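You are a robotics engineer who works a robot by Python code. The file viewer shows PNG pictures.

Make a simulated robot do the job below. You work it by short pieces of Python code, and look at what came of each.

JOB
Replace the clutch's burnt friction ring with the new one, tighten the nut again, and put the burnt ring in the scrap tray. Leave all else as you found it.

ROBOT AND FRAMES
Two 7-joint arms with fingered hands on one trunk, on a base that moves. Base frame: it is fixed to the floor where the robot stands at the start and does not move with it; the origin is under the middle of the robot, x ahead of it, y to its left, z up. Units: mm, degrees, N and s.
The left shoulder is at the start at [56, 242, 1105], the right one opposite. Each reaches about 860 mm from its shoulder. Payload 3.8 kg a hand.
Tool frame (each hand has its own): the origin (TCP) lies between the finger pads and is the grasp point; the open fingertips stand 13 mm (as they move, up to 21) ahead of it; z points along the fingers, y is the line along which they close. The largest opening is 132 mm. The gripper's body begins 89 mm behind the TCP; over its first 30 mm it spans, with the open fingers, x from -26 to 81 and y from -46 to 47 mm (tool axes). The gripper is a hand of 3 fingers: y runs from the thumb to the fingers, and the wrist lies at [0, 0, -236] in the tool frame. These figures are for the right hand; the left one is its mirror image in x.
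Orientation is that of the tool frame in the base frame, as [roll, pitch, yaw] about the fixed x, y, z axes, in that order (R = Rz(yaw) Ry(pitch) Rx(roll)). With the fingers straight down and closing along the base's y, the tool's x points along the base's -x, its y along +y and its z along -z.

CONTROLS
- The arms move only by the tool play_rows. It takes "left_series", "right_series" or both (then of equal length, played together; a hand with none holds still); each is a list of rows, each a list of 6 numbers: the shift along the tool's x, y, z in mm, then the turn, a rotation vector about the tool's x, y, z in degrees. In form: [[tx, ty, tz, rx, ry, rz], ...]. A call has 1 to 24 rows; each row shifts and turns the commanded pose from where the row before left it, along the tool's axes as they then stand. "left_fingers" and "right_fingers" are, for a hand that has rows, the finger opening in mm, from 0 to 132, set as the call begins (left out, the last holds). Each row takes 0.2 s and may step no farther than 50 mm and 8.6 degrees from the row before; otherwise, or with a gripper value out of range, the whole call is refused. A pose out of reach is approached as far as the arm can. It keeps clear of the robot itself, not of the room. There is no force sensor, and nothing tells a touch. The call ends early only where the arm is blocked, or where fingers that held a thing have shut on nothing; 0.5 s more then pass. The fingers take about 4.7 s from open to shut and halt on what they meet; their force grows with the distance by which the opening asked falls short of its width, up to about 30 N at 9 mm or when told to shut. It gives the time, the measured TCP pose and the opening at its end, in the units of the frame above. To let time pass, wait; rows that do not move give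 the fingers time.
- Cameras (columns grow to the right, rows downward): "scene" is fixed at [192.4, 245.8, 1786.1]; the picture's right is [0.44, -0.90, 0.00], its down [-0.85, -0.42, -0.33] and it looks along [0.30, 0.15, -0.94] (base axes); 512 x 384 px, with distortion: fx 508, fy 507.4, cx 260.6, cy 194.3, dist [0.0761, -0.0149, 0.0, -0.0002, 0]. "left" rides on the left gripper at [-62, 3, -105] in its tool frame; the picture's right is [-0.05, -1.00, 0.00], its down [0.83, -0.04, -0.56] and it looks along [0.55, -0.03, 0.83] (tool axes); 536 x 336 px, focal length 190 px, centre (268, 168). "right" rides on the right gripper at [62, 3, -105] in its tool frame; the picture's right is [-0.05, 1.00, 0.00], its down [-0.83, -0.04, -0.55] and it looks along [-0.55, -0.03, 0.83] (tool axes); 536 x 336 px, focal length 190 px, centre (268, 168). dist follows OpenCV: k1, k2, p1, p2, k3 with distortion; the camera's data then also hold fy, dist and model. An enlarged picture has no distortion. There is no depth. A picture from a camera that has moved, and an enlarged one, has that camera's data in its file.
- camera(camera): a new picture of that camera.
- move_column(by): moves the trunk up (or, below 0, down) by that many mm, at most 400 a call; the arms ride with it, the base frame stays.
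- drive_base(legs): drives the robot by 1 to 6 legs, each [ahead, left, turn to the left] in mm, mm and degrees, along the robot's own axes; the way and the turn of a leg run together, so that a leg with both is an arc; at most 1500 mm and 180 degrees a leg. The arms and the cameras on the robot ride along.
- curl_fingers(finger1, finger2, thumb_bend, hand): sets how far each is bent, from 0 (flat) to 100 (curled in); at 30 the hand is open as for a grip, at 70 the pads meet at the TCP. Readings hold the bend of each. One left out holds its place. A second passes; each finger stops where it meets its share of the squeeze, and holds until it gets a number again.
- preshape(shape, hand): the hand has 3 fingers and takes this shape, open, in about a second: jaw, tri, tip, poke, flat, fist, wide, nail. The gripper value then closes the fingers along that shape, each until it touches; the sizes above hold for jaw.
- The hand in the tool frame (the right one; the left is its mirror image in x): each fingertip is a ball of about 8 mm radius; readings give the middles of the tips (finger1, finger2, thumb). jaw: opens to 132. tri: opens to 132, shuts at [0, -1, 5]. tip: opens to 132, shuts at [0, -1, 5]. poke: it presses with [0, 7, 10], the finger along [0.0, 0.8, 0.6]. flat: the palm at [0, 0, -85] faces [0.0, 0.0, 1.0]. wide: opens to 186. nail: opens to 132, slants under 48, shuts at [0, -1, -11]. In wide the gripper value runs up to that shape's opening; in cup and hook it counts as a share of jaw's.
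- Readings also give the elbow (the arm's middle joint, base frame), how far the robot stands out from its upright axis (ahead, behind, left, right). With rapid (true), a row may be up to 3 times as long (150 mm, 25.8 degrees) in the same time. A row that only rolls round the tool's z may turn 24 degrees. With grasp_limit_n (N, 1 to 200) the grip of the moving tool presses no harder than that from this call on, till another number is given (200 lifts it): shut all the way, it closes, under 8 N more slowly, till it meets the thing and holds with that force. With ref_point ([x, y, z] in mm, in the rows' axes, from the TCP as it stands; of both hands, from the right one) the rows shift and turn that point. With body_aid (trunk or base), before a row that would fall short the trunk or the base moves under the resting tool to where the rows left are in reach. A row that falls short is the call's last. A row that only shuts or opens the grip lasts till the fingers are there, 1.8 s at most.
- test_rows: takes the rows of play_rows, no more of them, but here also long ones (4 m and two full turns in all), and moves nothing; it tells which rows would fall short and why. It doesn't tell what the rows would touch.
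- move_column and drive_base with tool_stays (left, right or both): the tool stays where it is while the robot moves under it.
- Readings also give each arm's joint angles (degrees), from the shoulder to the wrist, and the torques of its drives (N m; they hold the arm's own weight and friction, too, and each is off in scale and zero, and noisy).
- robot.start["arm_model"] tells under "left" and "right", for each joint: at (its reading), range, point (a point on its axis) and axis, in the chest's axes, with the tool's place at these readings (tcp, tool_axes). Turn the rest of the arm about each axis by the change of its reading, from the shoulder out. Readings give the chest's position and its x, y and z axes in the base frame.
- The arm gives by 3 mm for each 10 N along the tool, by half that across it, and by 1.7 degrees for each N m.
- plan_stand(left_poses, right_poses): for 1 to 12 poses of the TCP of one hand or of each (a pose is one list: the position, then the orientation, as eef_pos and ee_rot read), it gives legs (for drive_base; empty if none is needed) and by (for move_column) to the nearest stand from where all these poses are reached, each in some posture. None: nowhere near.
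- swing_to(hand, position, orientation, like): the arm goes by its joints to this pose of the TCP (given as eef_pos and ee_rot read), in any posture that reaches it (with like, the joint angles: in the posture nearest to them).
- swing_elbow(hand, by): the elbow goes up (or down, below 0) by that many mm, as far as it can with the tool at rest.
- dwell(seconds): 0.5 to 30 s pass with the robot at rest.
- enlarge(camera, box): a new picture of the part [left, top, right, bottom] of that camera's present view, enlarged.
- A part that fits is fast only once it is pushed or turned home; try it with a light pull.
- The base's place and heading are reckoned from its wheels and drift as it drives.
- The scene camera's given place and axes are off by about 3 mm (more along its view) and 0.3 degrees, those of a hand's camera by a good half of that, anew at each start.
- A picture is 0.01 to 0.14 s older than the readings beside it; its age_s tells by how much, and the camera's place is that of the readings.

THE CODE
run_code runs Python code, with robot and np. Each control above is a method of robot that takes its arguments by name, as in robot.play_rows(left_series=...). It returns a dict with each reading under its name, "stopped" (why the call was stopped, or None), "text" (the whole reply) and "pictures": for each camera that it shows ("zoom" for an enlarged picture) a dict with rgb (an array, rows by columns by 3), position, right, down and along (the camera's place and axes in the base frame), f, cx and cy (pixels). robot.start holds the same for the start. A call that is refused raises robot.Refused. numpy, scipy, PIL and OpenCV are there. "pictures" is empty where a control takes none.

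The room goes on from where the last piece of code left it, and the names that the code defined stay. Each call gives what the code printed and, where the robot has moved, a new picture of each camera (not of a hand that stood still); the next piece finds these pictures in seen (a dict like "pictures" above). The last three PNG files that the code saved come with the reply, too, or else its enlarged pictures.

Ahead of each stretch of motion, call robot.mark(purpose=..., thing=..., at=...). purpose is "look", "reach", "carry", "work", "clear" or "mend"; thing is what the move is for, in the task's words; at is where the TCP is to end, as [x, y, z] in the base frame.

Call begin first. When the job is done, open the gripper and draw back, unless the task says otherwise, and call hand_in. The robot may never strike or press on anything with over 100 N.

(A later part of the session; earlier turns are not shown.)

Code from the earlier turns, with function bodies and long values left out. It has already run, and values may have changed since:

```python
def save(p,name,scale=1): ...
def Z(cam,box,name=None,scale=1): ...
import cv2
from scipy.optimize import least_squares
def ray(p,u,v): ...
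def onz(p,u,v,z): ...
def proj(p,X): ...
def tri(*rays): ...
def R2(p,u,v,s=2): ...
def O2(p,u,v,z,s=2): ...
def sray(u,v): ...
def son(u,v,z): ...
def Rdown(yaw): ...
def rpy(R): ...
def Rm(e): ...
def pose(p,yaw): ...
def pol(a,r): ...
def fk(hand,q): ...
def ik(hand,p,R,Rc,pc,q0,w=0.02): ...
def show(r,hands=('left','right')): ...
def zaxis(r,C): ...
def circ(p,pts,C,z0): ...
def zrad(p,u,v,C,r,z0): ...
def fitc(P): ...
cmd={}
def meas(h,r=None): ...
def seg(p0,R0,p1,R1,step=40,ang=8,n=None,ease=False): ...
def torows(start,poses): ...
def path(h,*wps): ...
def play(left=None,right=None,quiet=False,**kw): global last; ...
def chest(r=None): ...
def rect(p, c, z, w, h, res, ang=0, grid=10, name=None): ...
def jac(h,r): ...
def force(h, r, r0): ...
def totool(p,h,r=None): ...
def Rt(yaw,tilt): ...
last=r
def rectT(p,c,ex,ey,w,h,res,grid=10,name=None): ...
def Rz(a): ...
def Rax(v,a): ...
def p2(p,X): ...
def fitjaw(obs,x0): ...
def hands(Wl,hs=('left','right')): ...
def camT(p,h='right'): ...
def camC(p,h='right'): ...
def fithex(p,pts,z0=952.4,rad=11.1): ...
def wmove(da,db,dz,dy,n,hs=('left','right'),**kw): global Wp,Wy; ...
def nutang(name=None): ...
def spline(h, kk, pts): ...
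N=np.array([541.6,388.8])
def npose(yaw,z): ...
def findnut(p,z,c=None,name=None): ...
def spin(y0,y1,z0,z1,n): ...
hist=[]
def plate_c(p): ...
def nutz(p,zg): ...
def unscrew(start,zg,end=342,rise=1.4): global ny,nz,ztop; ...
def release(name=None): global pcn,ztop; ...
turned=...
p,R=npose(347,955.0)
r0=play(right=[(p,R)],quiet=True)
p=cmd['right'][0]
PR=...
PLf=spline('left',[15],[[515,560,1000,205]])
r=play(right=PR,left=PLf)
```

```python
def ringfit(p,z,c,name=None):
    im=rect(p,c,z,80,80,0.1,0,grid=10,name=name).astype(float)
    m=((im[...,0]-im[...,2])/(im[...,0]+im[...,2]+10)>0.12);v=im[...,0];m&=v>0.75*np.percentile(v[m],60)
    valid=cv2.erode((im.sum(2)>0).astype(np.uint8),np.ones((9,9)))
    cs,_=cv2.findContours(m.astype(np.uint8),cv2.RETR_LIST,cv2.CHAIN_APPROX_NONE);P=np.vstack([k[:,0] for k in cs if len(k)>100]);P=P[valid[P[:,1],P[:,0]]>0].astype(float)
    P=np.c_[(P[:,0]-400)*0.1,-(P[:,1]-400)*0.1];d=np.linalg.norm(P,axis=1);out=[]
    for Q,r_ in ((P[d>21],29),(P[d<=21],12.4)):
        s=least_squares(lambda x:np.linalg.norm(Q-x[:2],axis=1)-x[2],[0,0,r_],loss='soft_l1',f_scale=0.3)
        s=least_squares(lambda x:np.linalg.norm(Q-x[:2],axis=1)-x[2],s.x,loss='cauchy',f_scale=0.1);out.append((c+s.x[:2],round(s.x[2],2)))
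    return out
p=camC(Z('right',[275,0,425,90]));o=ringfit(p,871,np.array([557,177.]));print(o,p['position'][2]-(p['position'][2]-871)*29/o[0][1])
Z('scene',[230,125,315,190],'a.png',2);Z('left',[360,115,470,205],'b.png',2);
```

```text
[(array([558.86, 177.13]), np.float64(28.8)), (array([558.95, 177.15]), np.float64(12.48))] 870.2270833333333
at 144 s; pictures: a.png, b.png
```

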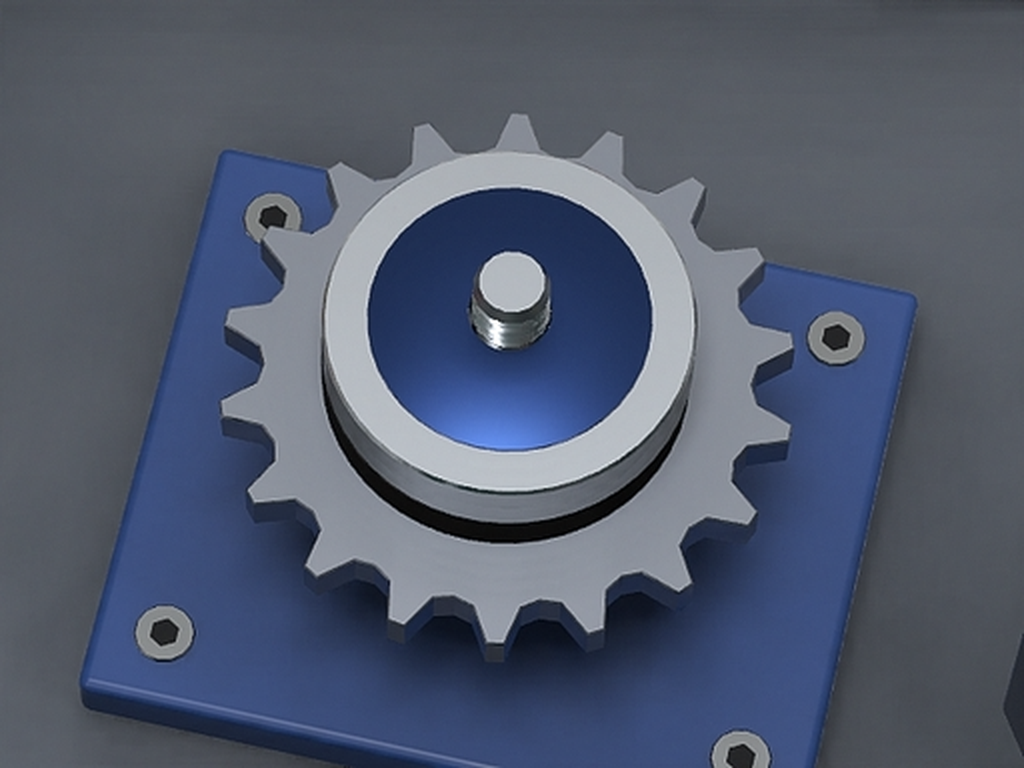

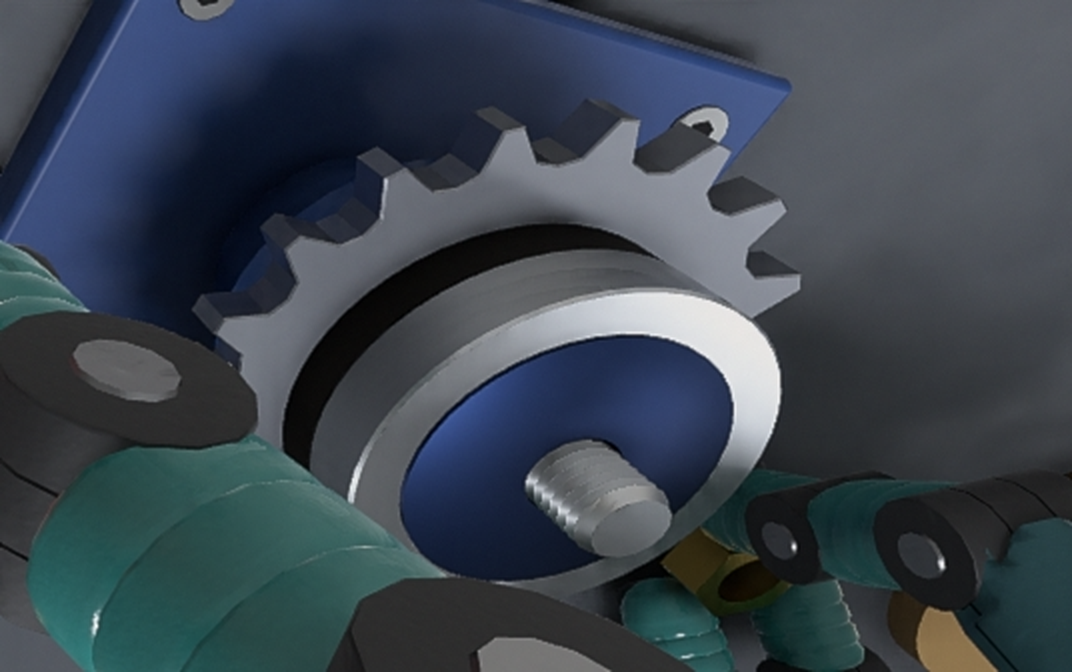

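```python
r0=last
r=play(right=path('right',([530,258,875.6],None,dict(n=1))),quiet=True);print(force('right',r,r0))
robot.mark(purpose='clear',thing='nut',at=[530,258,905])
r=play(right=[cmd['right']]*3+path('right',([530,258,905],None,dict(n=2))),right_fingers=30,quiet=True)
robot.mark(purpose='reach',thing='pressure plate',at=[539,387,938])
PR=spline('right',[8],[[525,190,995,255]])
PLf=spline('left',[3,9,12],[[519,535,1000,204],[538.5,390,990,200],[538.5,386.5,965,200]])
r=play(right=PR,left=PLf,right_fingers=68)
pl=camC(Z('left',[180,60,360,190],'a.png',2),'left');print(plate_c(pl));rect(pl,N,940,90,80,0.1,0,name='b.png');
Z('scene',[290,165,400,235],'c.png',2);
```

```text
[ 0.59  0.66 -1.87]
t 149.7 stopped None
left [539.8, 387.6, 967.2] [-179.9, 0.1, -159.9] w 73.2 jaw bend [48.0, 48.0, 48.0]
  tips [[-11.2, 45.4, 5.4], [11.7, 45.7, 4.5], [0.0, -46.2, 4.2]]
  q [113.5, 32.5, -65.7, 98.9, -84.0, 98.1, 8.7] tau [15.93, 3.97, 6.88, 0.04, -0.04, -0.04, 0.05] elb [449.4, 669.3, 1157.2]
right [524.5, 188.6, 996.6] [179.9, -0.1, -105.1] w 67.2 jaw bend [50.0, 50.0, 49.0]
  tips [[12.2, 40.7, 4.6], [-11.5, 41.4, 4.6], [0.0, -43.6, 4.3]]
  q [101.2, 87.9, -55.6, 132.5, 110.8, -95.4, -80.8] tau [8.97, 2.43, 4.32, -2.26, 0.04, 0.13, 0.25] elb [467.5, -102.8, 1192.8]
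base [121.0, 337.2, 13.1] chest [150.3, 344.0, 1116.1]
left cmd [538.5 386.5 965. ] err [1.3 1.1 2.2] [-0.06 -0.13  0.1 ]
right cmd [525. 190. 995.] err [-0.5 -1.4  1.6] [-0.07  0.12 -0.1 ]
(array([540.27, 387.93]), np.float64(21.494478330335948))
at 150 s; pictures: scene, right, left, a.png, b.png, c.png
```

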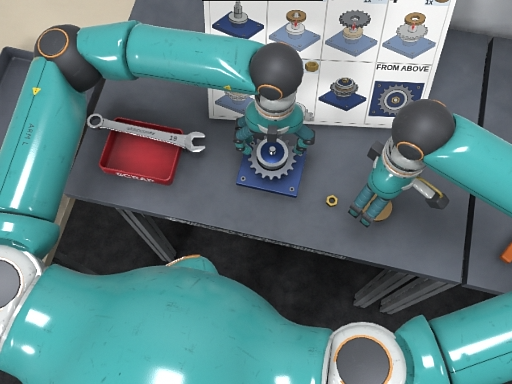

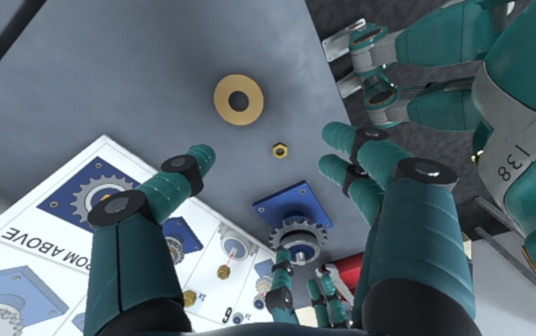

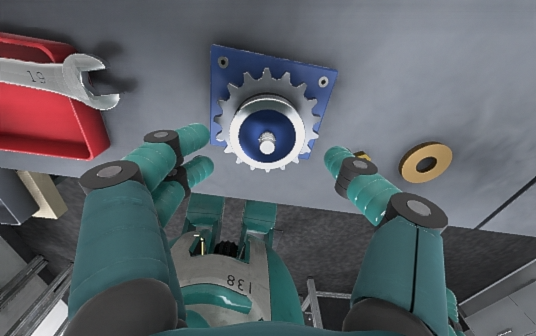

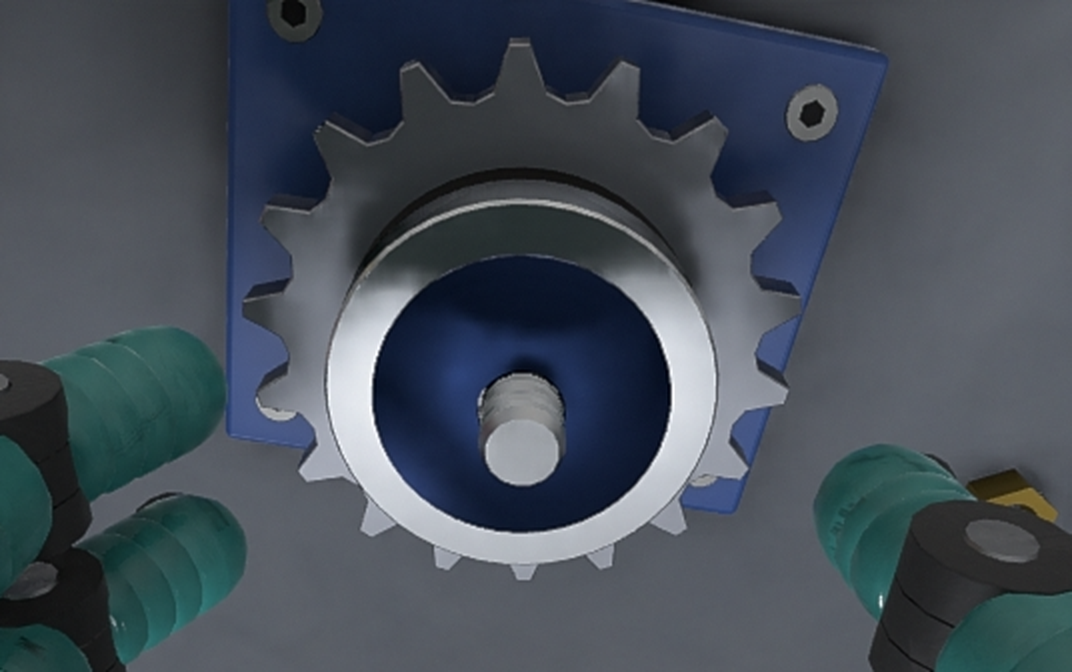

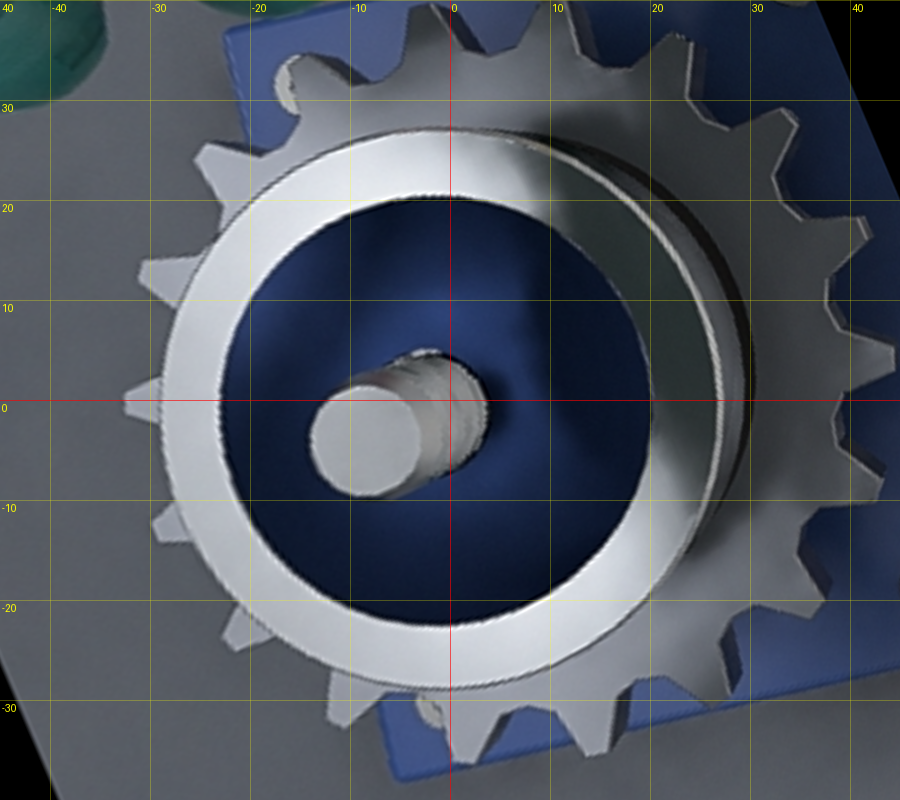

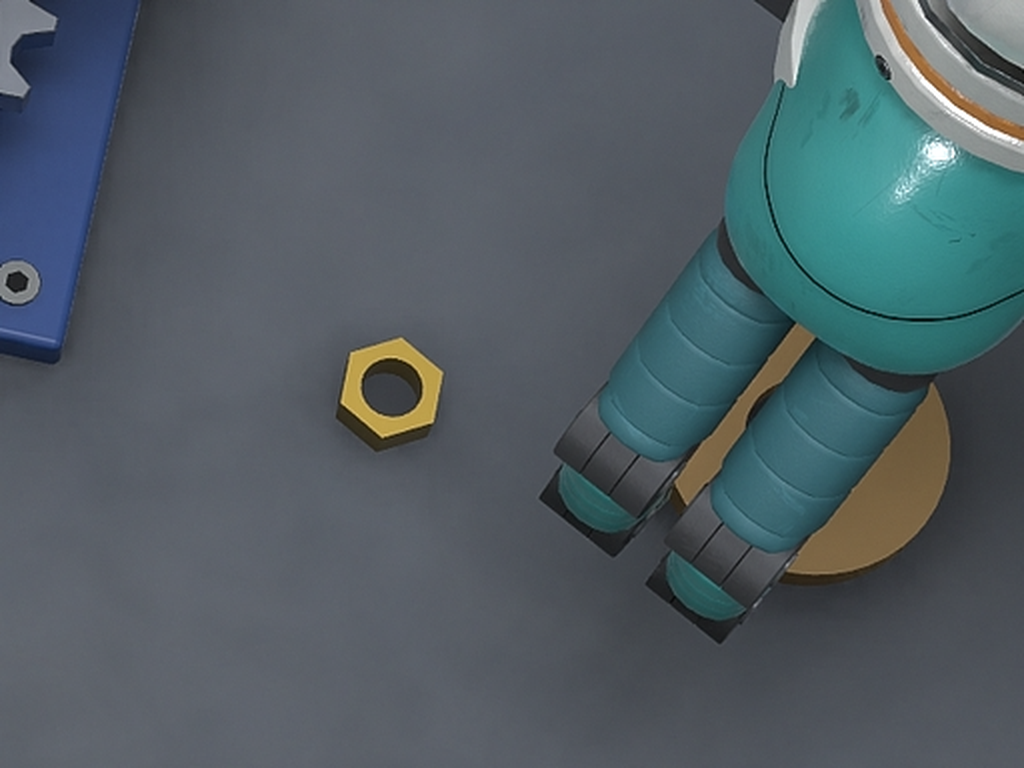

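```python
NL=np.array([538.95,387.45])
pP=np.r_[NL,936.5]-Rdown(200)@[0,1.0,0]
robot.mark(purpose='reach',thing='pressure plate',at=[float(v) for v in pP])
r0=play(left=path('left',(pP+[0,0,8],200,dict(n=2)),(pP,200,dict(n=2))),left_fingers=66)
pl0=camC(Z('left',[180,80,360,210],'a.png',2),'left')
r=play(left=[cmd['left']],left_fingers=0,grasp_limit_n=12);print(force('left',r,r0))
pl1=camC(Z('left',[180,80,360,210],'b.png',2),'left')
sp_on=Z('scene',[235,125,310,182],'c.png',2);
```

```text
t 150.7 stopped None
left [541.0, 386.7, 938.3] [-179.9, 0.1, -159.9] w 65.2 jaw bend [50.0, 50.0, 50.0]
  tips [[-12.4, 40.1, 4.2], [11.9, 40.7, 4.8], [-0.2, -42.1, 4.5]]
  q [111.0, 31.9, -67.6, 99.3, -86.7, 96.0, 8.7] tau [16.17, 4.16, 7.29, 0.49, 0.01, -0.02, 0.06] elb [453.8, 672.1, 1139.7]
base [121.0, 337.2, 13.1] chest [150.4, 344.0, 1116.1]
left cmd [539.29 386.51 936.5 ] err [1.71 0.19 1.8 ] [-0.06 -0.13  0.1 ]
t 152.0 stopped None
left [540.9, 386.9, 938.4] [-179.9, 0.1, -159.9] w 50.7 jaw bend [54.0, 54.0, 55.0]
  tips [[-12.0, 34.5, 4.6], [12.2, 35.2, 3.9], [-0.8, -33.3, 4.5]]
  q [111.0, 31.9, -67.6, 99.4, -86.8, 96.0, 8.7] tau [16.31, 4.15, 7.42, -0.2, -0.02, -0.24, 0.03] elb [453.8, 672.1, 1139.7]
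base [121.0, 337.2, 13.1] chest [150.4, 344.1, 1116.1]
left cmd [539.29 386.51 936.5 ] err [1.61 0.39 1.9 ] [-0.06 -0.13  0.1 ]
[ 0.58 -0.76 -0.02]
at 152 s; pictures: scene, left, a.png, b.png, c.png
```

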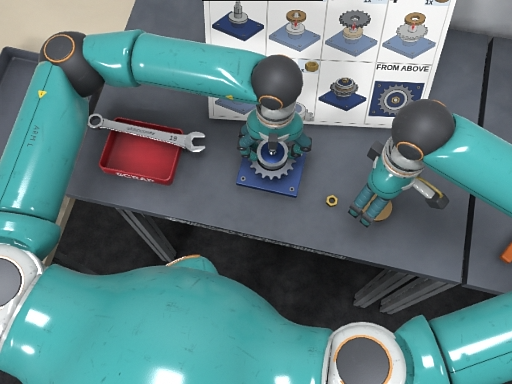

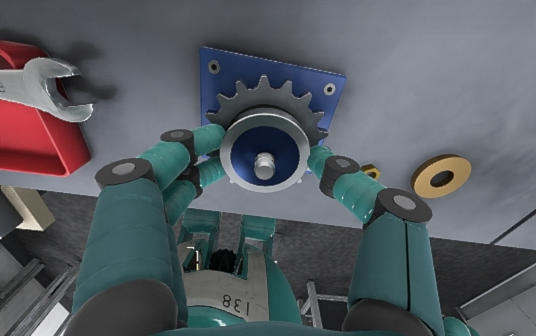

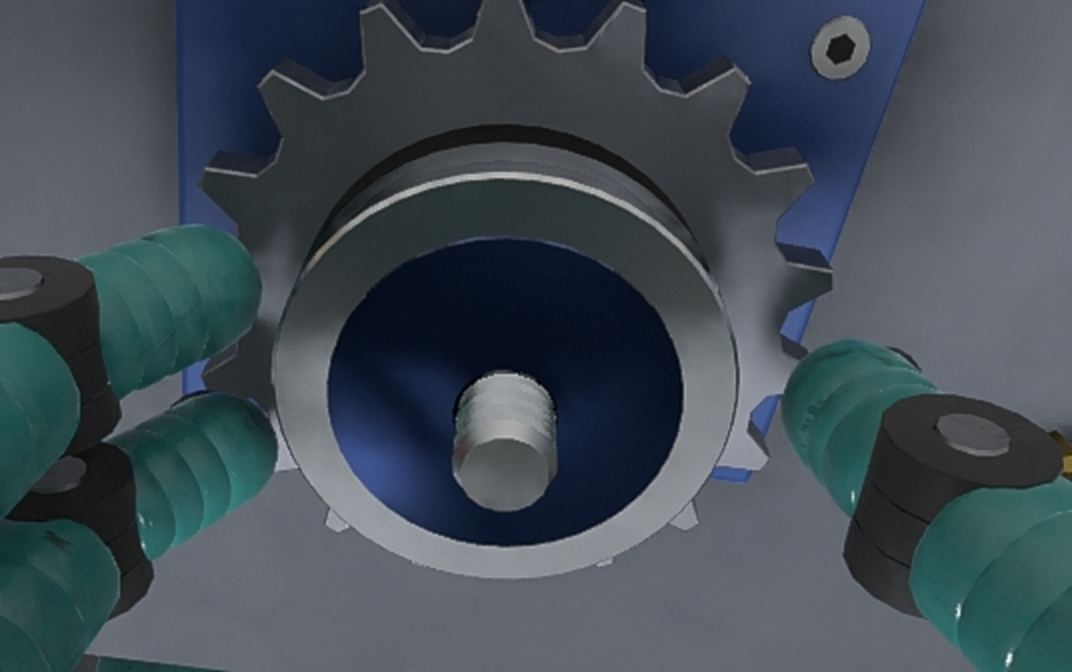

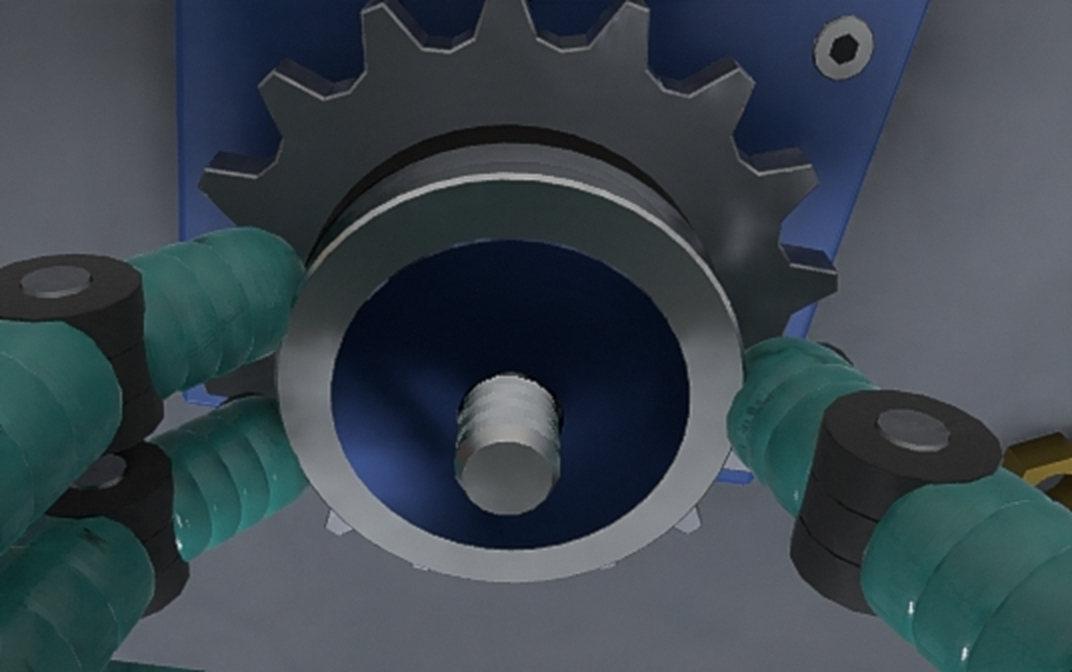

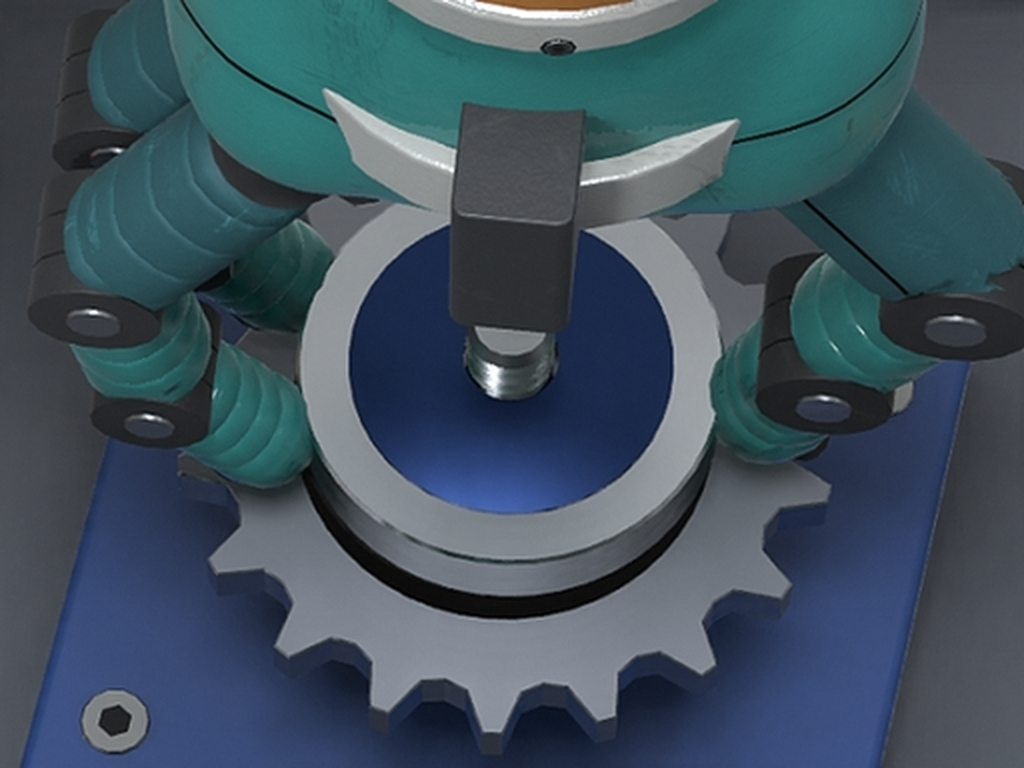

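```python
robot.mark(purpose='carry',thing='pressure plate',at=[float(pP[0]),float(pP[1]),968])
r=play(left=path('left',(pP+[0,0,6],200,dict(n=2)),(pP+[0,0,31],200,dict(n=5))));print(force('left',r,r0))
pl2=camC(Z('left',[180,30,360,210],'b.png',2),'left')
sp_up=Z('scene',[235,120,310,182],'c.png',2);Z('right',[255,205,345,275],'a.png',2);
```

```text
t 153.8 stopped None
left [541.2, 387.8, 970.3] [-179.9, 0.1, -159.9] w 51.0 jaw bend [54.0, 54.0, 55.0]
  tips [[-12.0, 34.5, 4.6], [12.2, 35.2, 3.9], [-0.8, -33.3, 4.5]]
  q [113.9, 32.3, -65.4, 98.2, -83.7, 98.4, 8.4] tau [17.04, 5.02, 7.97, -0.76, 0.07, 0.01, -0.02] elb [455.9, 668.0, 1160.3]
base [121.0, 337.2, 13.1] chest [150.4, 344.0, 1116.1]
left cmd [539.29 386.51 967.5 ] err [1.91 1.29 2.8 ] [-0.06 -0.13  0.1 ]
[0.23 0.34 2.58]
at 154 s; pictures: scene, left, b.png, c.png, a.png
```

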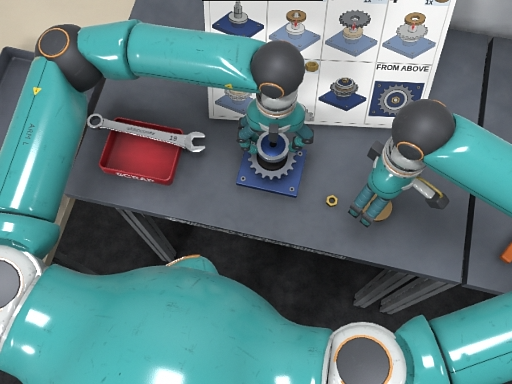

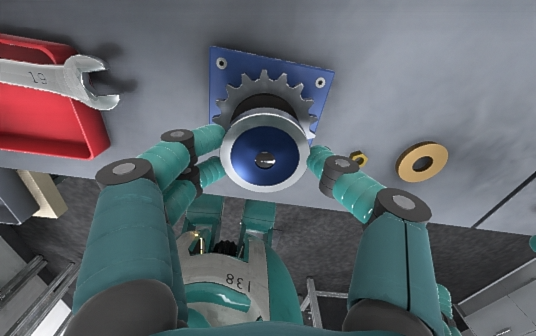

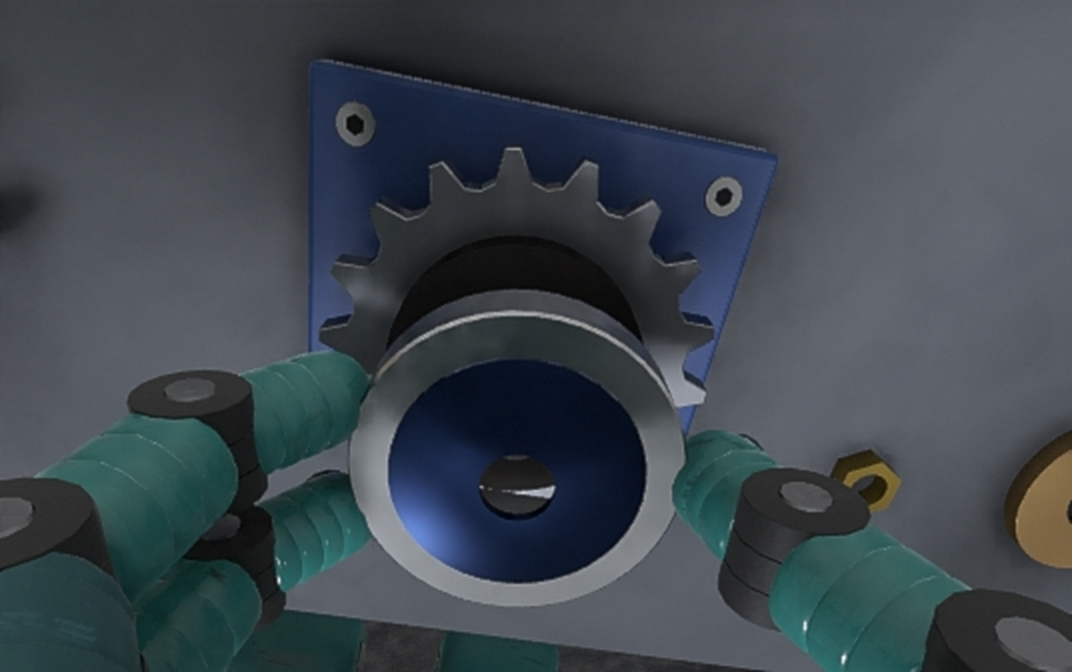

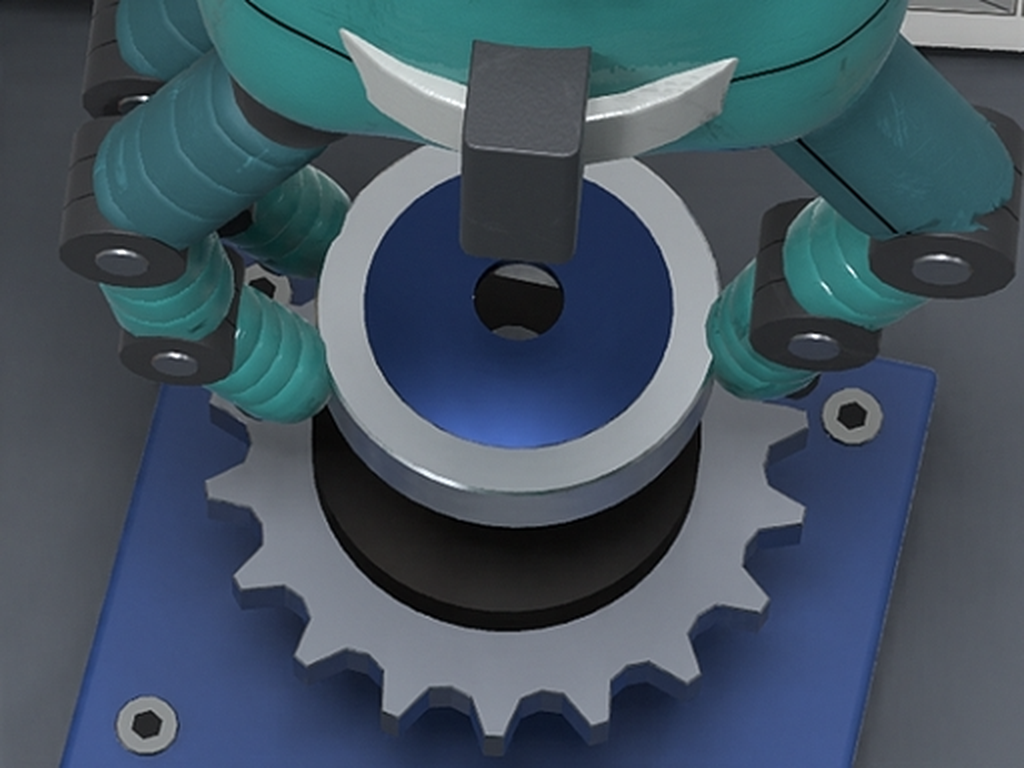

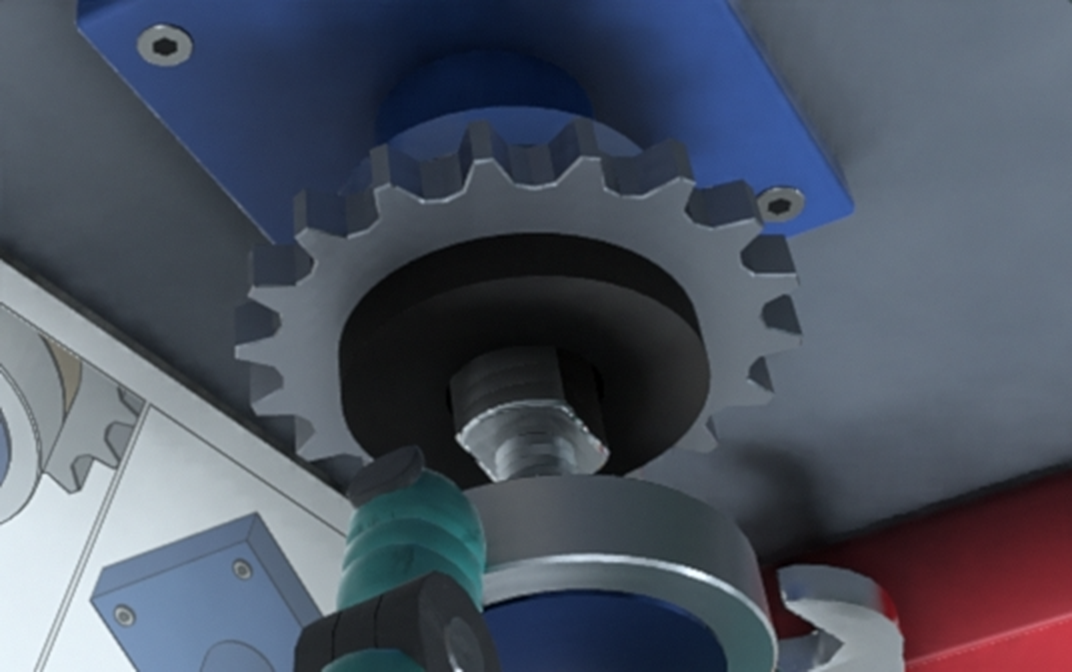

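```python
robot.mark(purpose='reach',thing='burnt friction ring',at=[541.6,388.8,945])
r=robot.preshape(shape='nail',hand='right');last=r
PLf=spline('left',[2,5,10,16],[[pP[0],pP[1]+2,980,200],[525,450,1000,200],[515,620,1005,200],[570,765,1000,200]])
PR=spline('right',[3,13,17],[[525,192,995,250],[541,380,975,197],[541.6,387.8,950,195]])
print(robot.test_rows(left_series=torows(cmd['left'],PLf))['text'])
r=play(right=PR,left=PLf,right_fingers=68)
pr=camC(Z('right',[180,60,360,190],'a.png',2));rect(pr,N,928.2,90,80,0.1,0,name='b.png');
Z('left',[180,80,360,210],'c.png',2);
```

```text
every row is in reach
left fingertips at the last pose, as now bent (base frame): [[571.0, 802.0, 999.0], [549.0, 794.0, 999.0], [583.0, 734.0, 1000.0]]
t 158.6 stopped None
left [573.2, 765.4, 1002.5] [179.8, 0.0, -159.9] w 51.0 jaw bend [54.0, 54.0, 55.0]
  tips [[-12.0, 34.5, 4.6], [12.2, 35.2, 3.9], [-0.8, -33.3, 4.5]]
  q [102.8, 76.8, -62.5, 89.7, -81.3, 100.9, -44.8] tau [15.61, 6.08, 7.86, -0.64, -0.15, 0.0, 0.03] elb [295.5, 861.2, 1180.3]
right [541.0, 386.8, 949.3] [-179.9, -0.2, -165.1] w 67.6 nail bend [50.0, 50.0, 46.0]
  tips [[11.5, 42.2, 3.1], [-11.3, 42.4, 3.1], [-0.2, -43.4, 1.5]]
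  q [111.7, 49.3, -70.9, 111.7, 99.0, -92.0, -4.4] tau [14.81, 3.51, 5.71, -1.11, 0.08, 0.13, 0.23] elb [567.1, 90.9, 1171.3]
base [121.0, 337.2, 13.1] chest [149.6, 344.5, 1116.0]
left cmd [ 570.  765. 1000.] err [3.2 0.4 2.5] [0.19 0.07 0.1 ]
right cmd [541.6 387.8 950. ] err [-0.6 -1.  -0.7] [-0.15  0.17 -0.1 ]
at 159 s; pictures: scene, right, left, a.png, b.png, c.png
```

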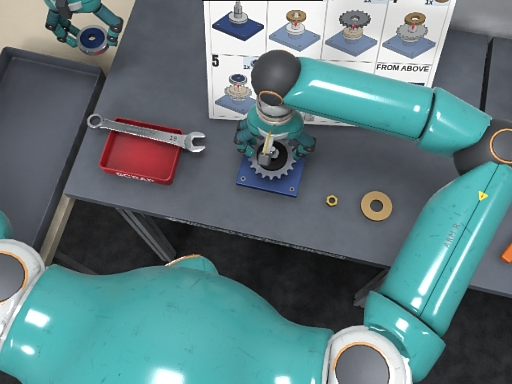

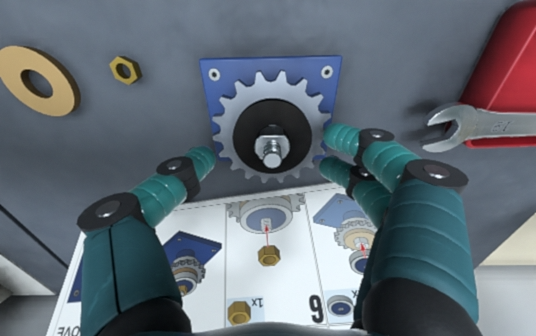

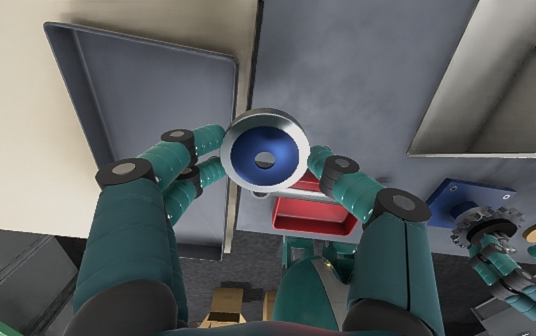

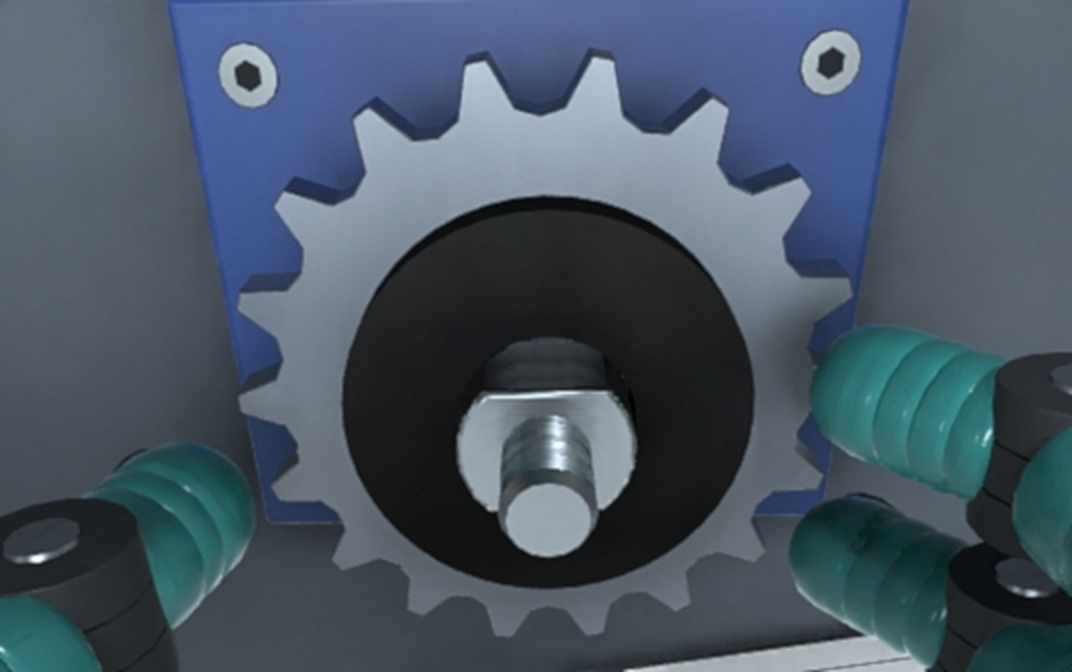

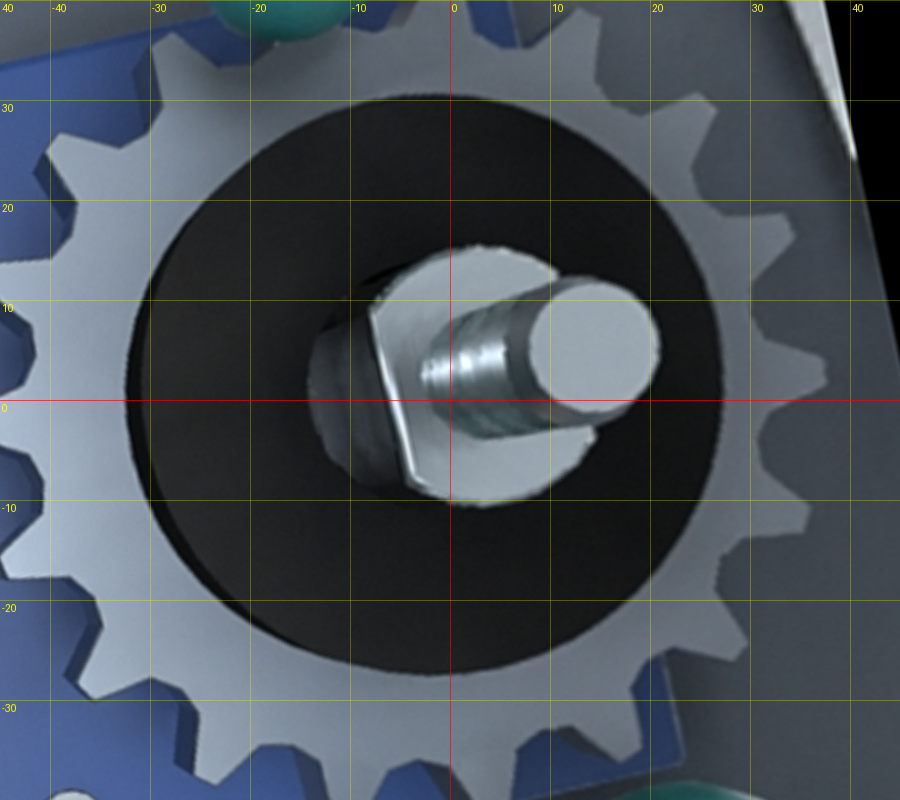

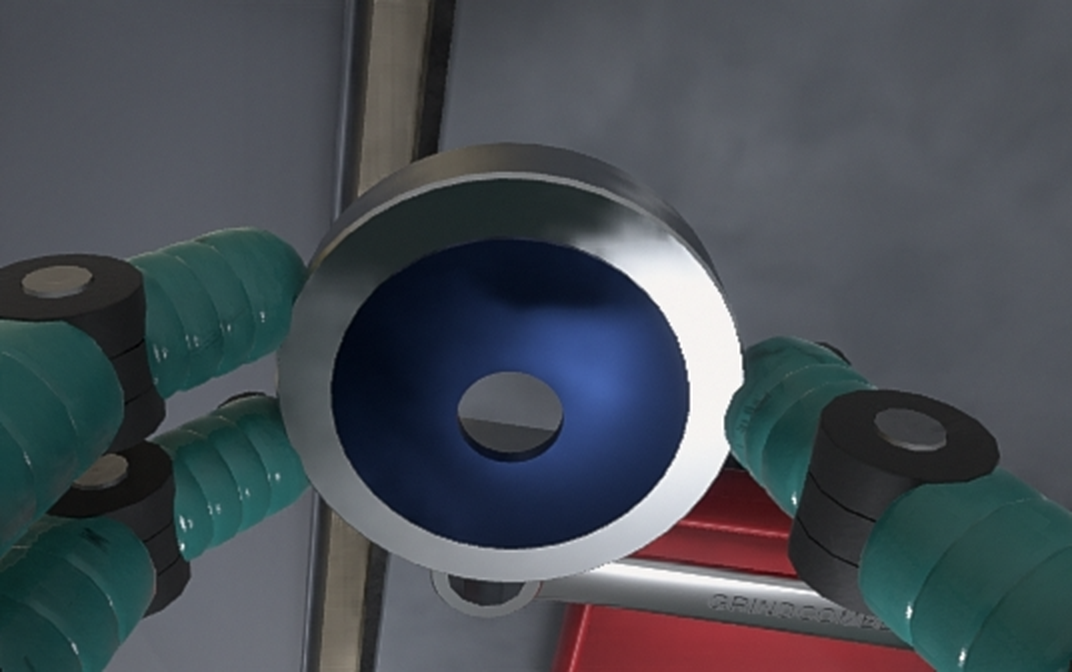

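```python
r=robot.preshape(shape='jaw',hand='right');last=r
NB=np.array([539.8,390.3]);pB=np.r_[NB,932.6]-Rdown(195)@[0.5,1.3,0]
robot.mark(purpose='reach',thing='burnt friction ring',at=[float(v) for v in pB])
r0=play(right=path('right',(pB+[0,0,9],195,dict(n=9))),right_fingers=63)
r=play(right=path('right',(pB,195,dict(n=3))));print(force('right',r,r0))
pr=camC(Z('right',[180,80,360,210],'a.png',2));rect(pr,NB,928.2,90,80,0.1,0,name='b.png');
Z('scene',[235,125,310,182],'c.png',2);
```

```text
t 163.3 stopped None
right [538.8, 389.0, 941.0] [-180.0, -0.2, -165.2] w 62.9 jaw bend [51.0, 51.0, 51.0]
  tips [[12.3, 39.6, 5.8], [-11.9, 39.4, 5.3], [-0.5, -41.0, 4.3]]
  q [111.0, 48.8, -71.3, 112.0, 98.1, -91.4, -3.9] tau [14.52, 2.42, 5.85, -1.27, -0.01, 0.13, 0.21] elb [566.9, 88.9, 1168.3]
base [121.0, 337.2, 13.1] chest [149.5, 344.5, 1116.0]
right cmd [540.62 389.17 941.6 ] err [-1.82 -0.17 -0.6 ] [-0.05  0.19 -0.2 ]
t 164.2 stopped None
right [539.4, 388.0, 932.9] [-180.0, -0.1, -165.1] w 62.9 jaw bend [51.0, 51.0, 51.0]
  tips [[12.3, 39.6, 5.8], [-11.9, 39.4, 5.3], [-0.5, -41.0, 4.3]]
  q [110.2, 48.6, -71.8, 112.2, 97.0, -90.8, -3.8] tau [14.11, 2.77, 5.67, -0.81, 0.01, 0.17, 0.15] elb [569.2, 90.5, 1162.7]
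base [121.0, 337.2, 13.1] chest [149.6, 344.5, 1116.0]
right cmd [540.62 389.17 932.6 ] err [-1.22 -1.17  0.3 ] [-0.03  0.1  -0.1 ]
[-0.19  0.02 -0.73]
at 164 s; pictures: scene, right, a.png, b.png, c.png
```

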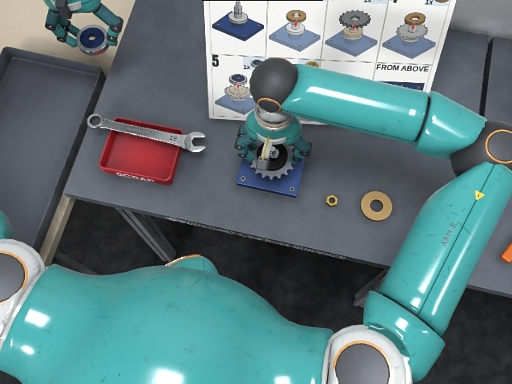

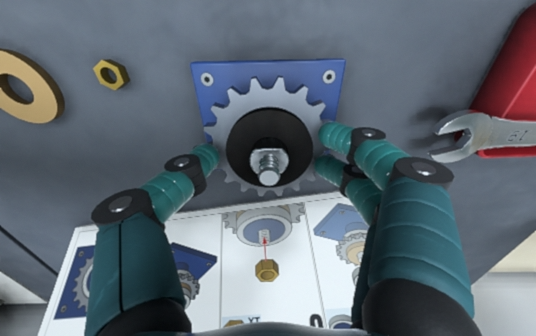

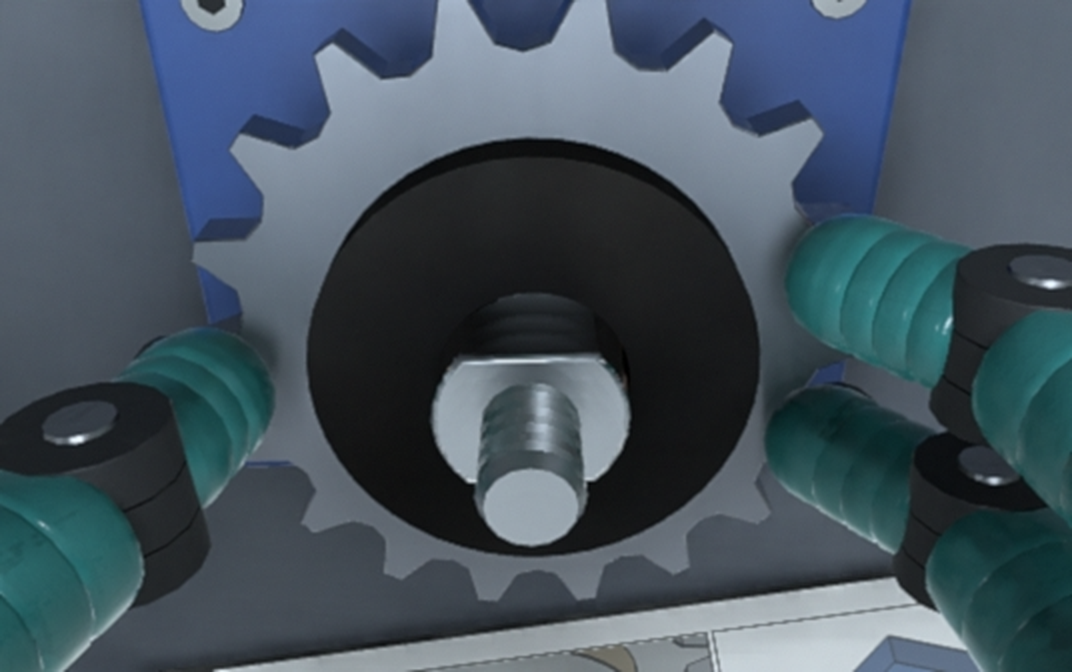

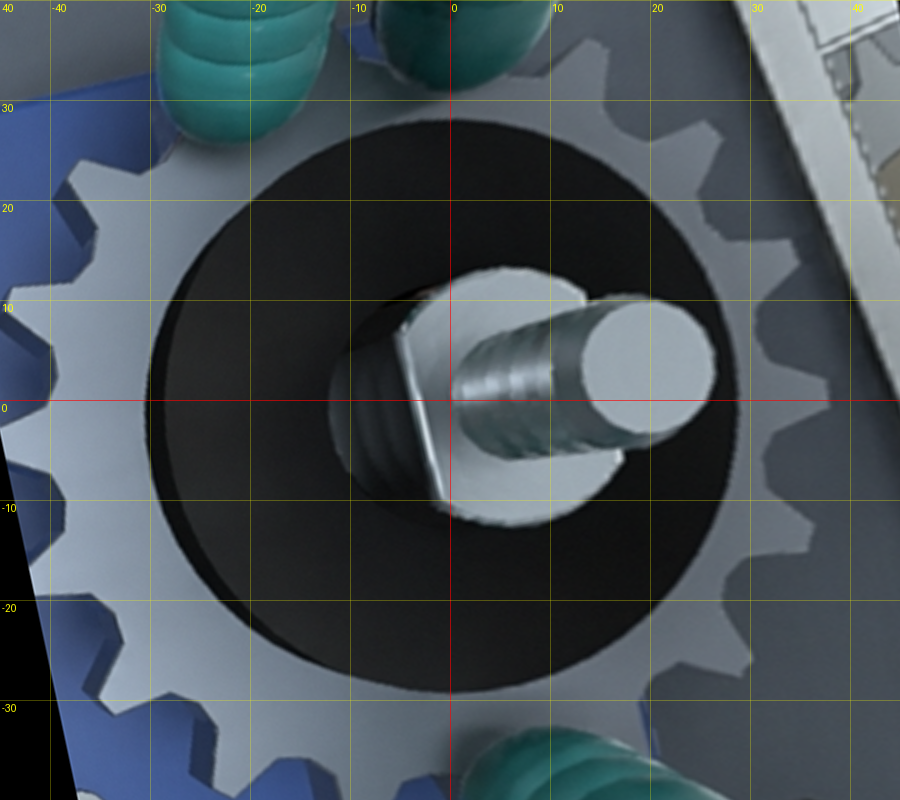

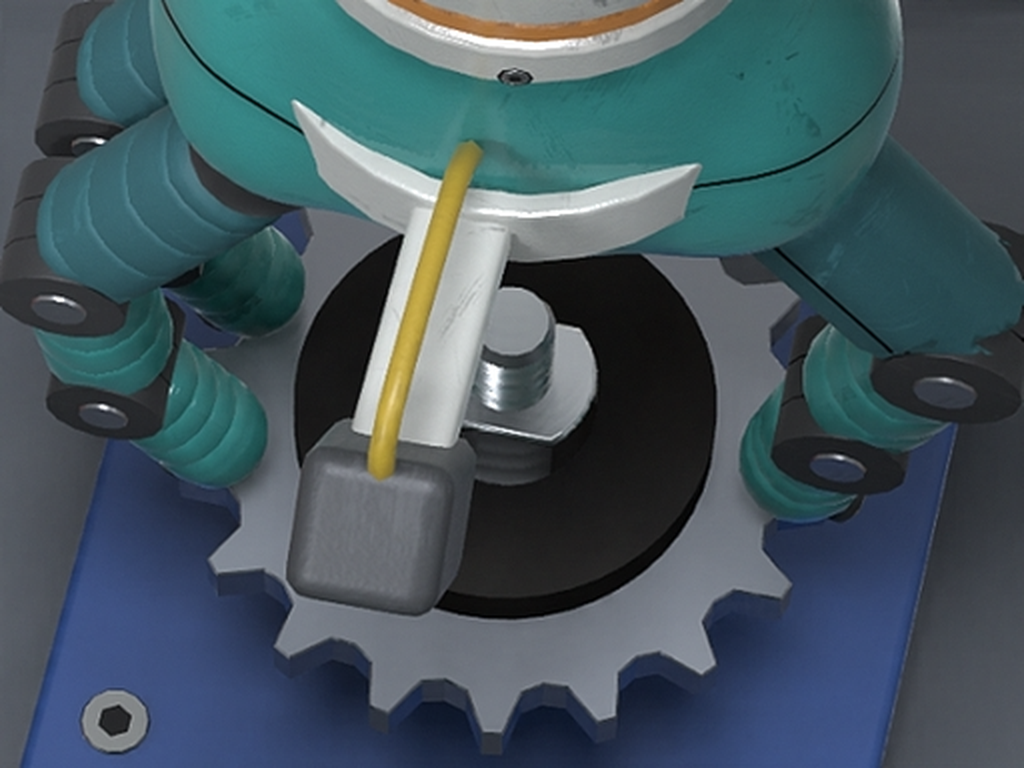

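```python
pB=pB+[0.4,-0.4,-1.0]
r=play(right=[(pB,Rdown(195))],quiet=True);print(force('right',r,r0))
r=play(right=[cmd['right']],right_fingers=0,grasp_limit_n=5);print(force('right',r,r0))
prB=camC(Z('right',[180,80,360,210],'a.png',2))
if 50<r['right_width']<59:
    robot.mark(purpose='carry',thing='burnt friction ring',at=[float(pB[0]),float(pB[1]),948])
    r=play(right=path('right',(pB+[0,0,16],195,dict(n=4))));print(force('right',r,r0))
pr=camC(Z('right',[180,80,360,210],'b.png',2))
Z('scene',[235,125,310,182],'c.png',2);
```

```text
[ 0.04  0.13 -0.72]
t 165.8 stopped None
right [538.0, 388.1, 932.0] [179.9, 0.0, -165.2] w 52.0 jaw bend [54.0, 54.0, 55.0]
  tips [[12.1, 33.9, 5.2], [-12.8, 33.6, 5.0], [0.6, -34.5, 4.1]]
  q [110.0, 48.8, -71.8, 112.4, 97.0, -90.6, -3.8] tau [14.21, 2.22, 5.51, -0.83, 0.05, -0.06, 0.19] elb [569.8, 89.1, 1162.1]
base [121.0, 337.2, 13.1] chest [149.5, 344.5, 1116.0]
right cmd [541.02 388.77 931.6 ] err [-3.02 -0.67  0.4 ] [ 0.1   0.03 -0.2 ]
[-0.29 -0.79 -0.63]
t 167.0 stopped None
right [537.9, 386.8, 946.8] [-180.0, 0.0, -165.1] w 52.0 jaw bend [55.0, 54.0, 55.0]
  tips [[12.1, 33.9, 5.2], [-12.8, 33.6, 5.0], [0.6, -34.5, 4.1]]
  q [111.3, 48.9, -70.7, 111.8, 98.6, -92.1, -4.1] tau [14.93, 3.74, 6.4, -1.07, 0.1, 0.13, 0.24] elb [567.7, 90.4, 1169.7]
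base [121.0, 337.2, 13.1] chest [149.5, 344.6, 1116.0]
right cmd [541.02 388.77 947.6 ] err [-3.12 -1.97 -0.8 ] [-0.  -0.  -0.1]
[-0.31 -0.34  1.99]
at 167 s; pictures: scene, right, a.png, b.png, c.png
```

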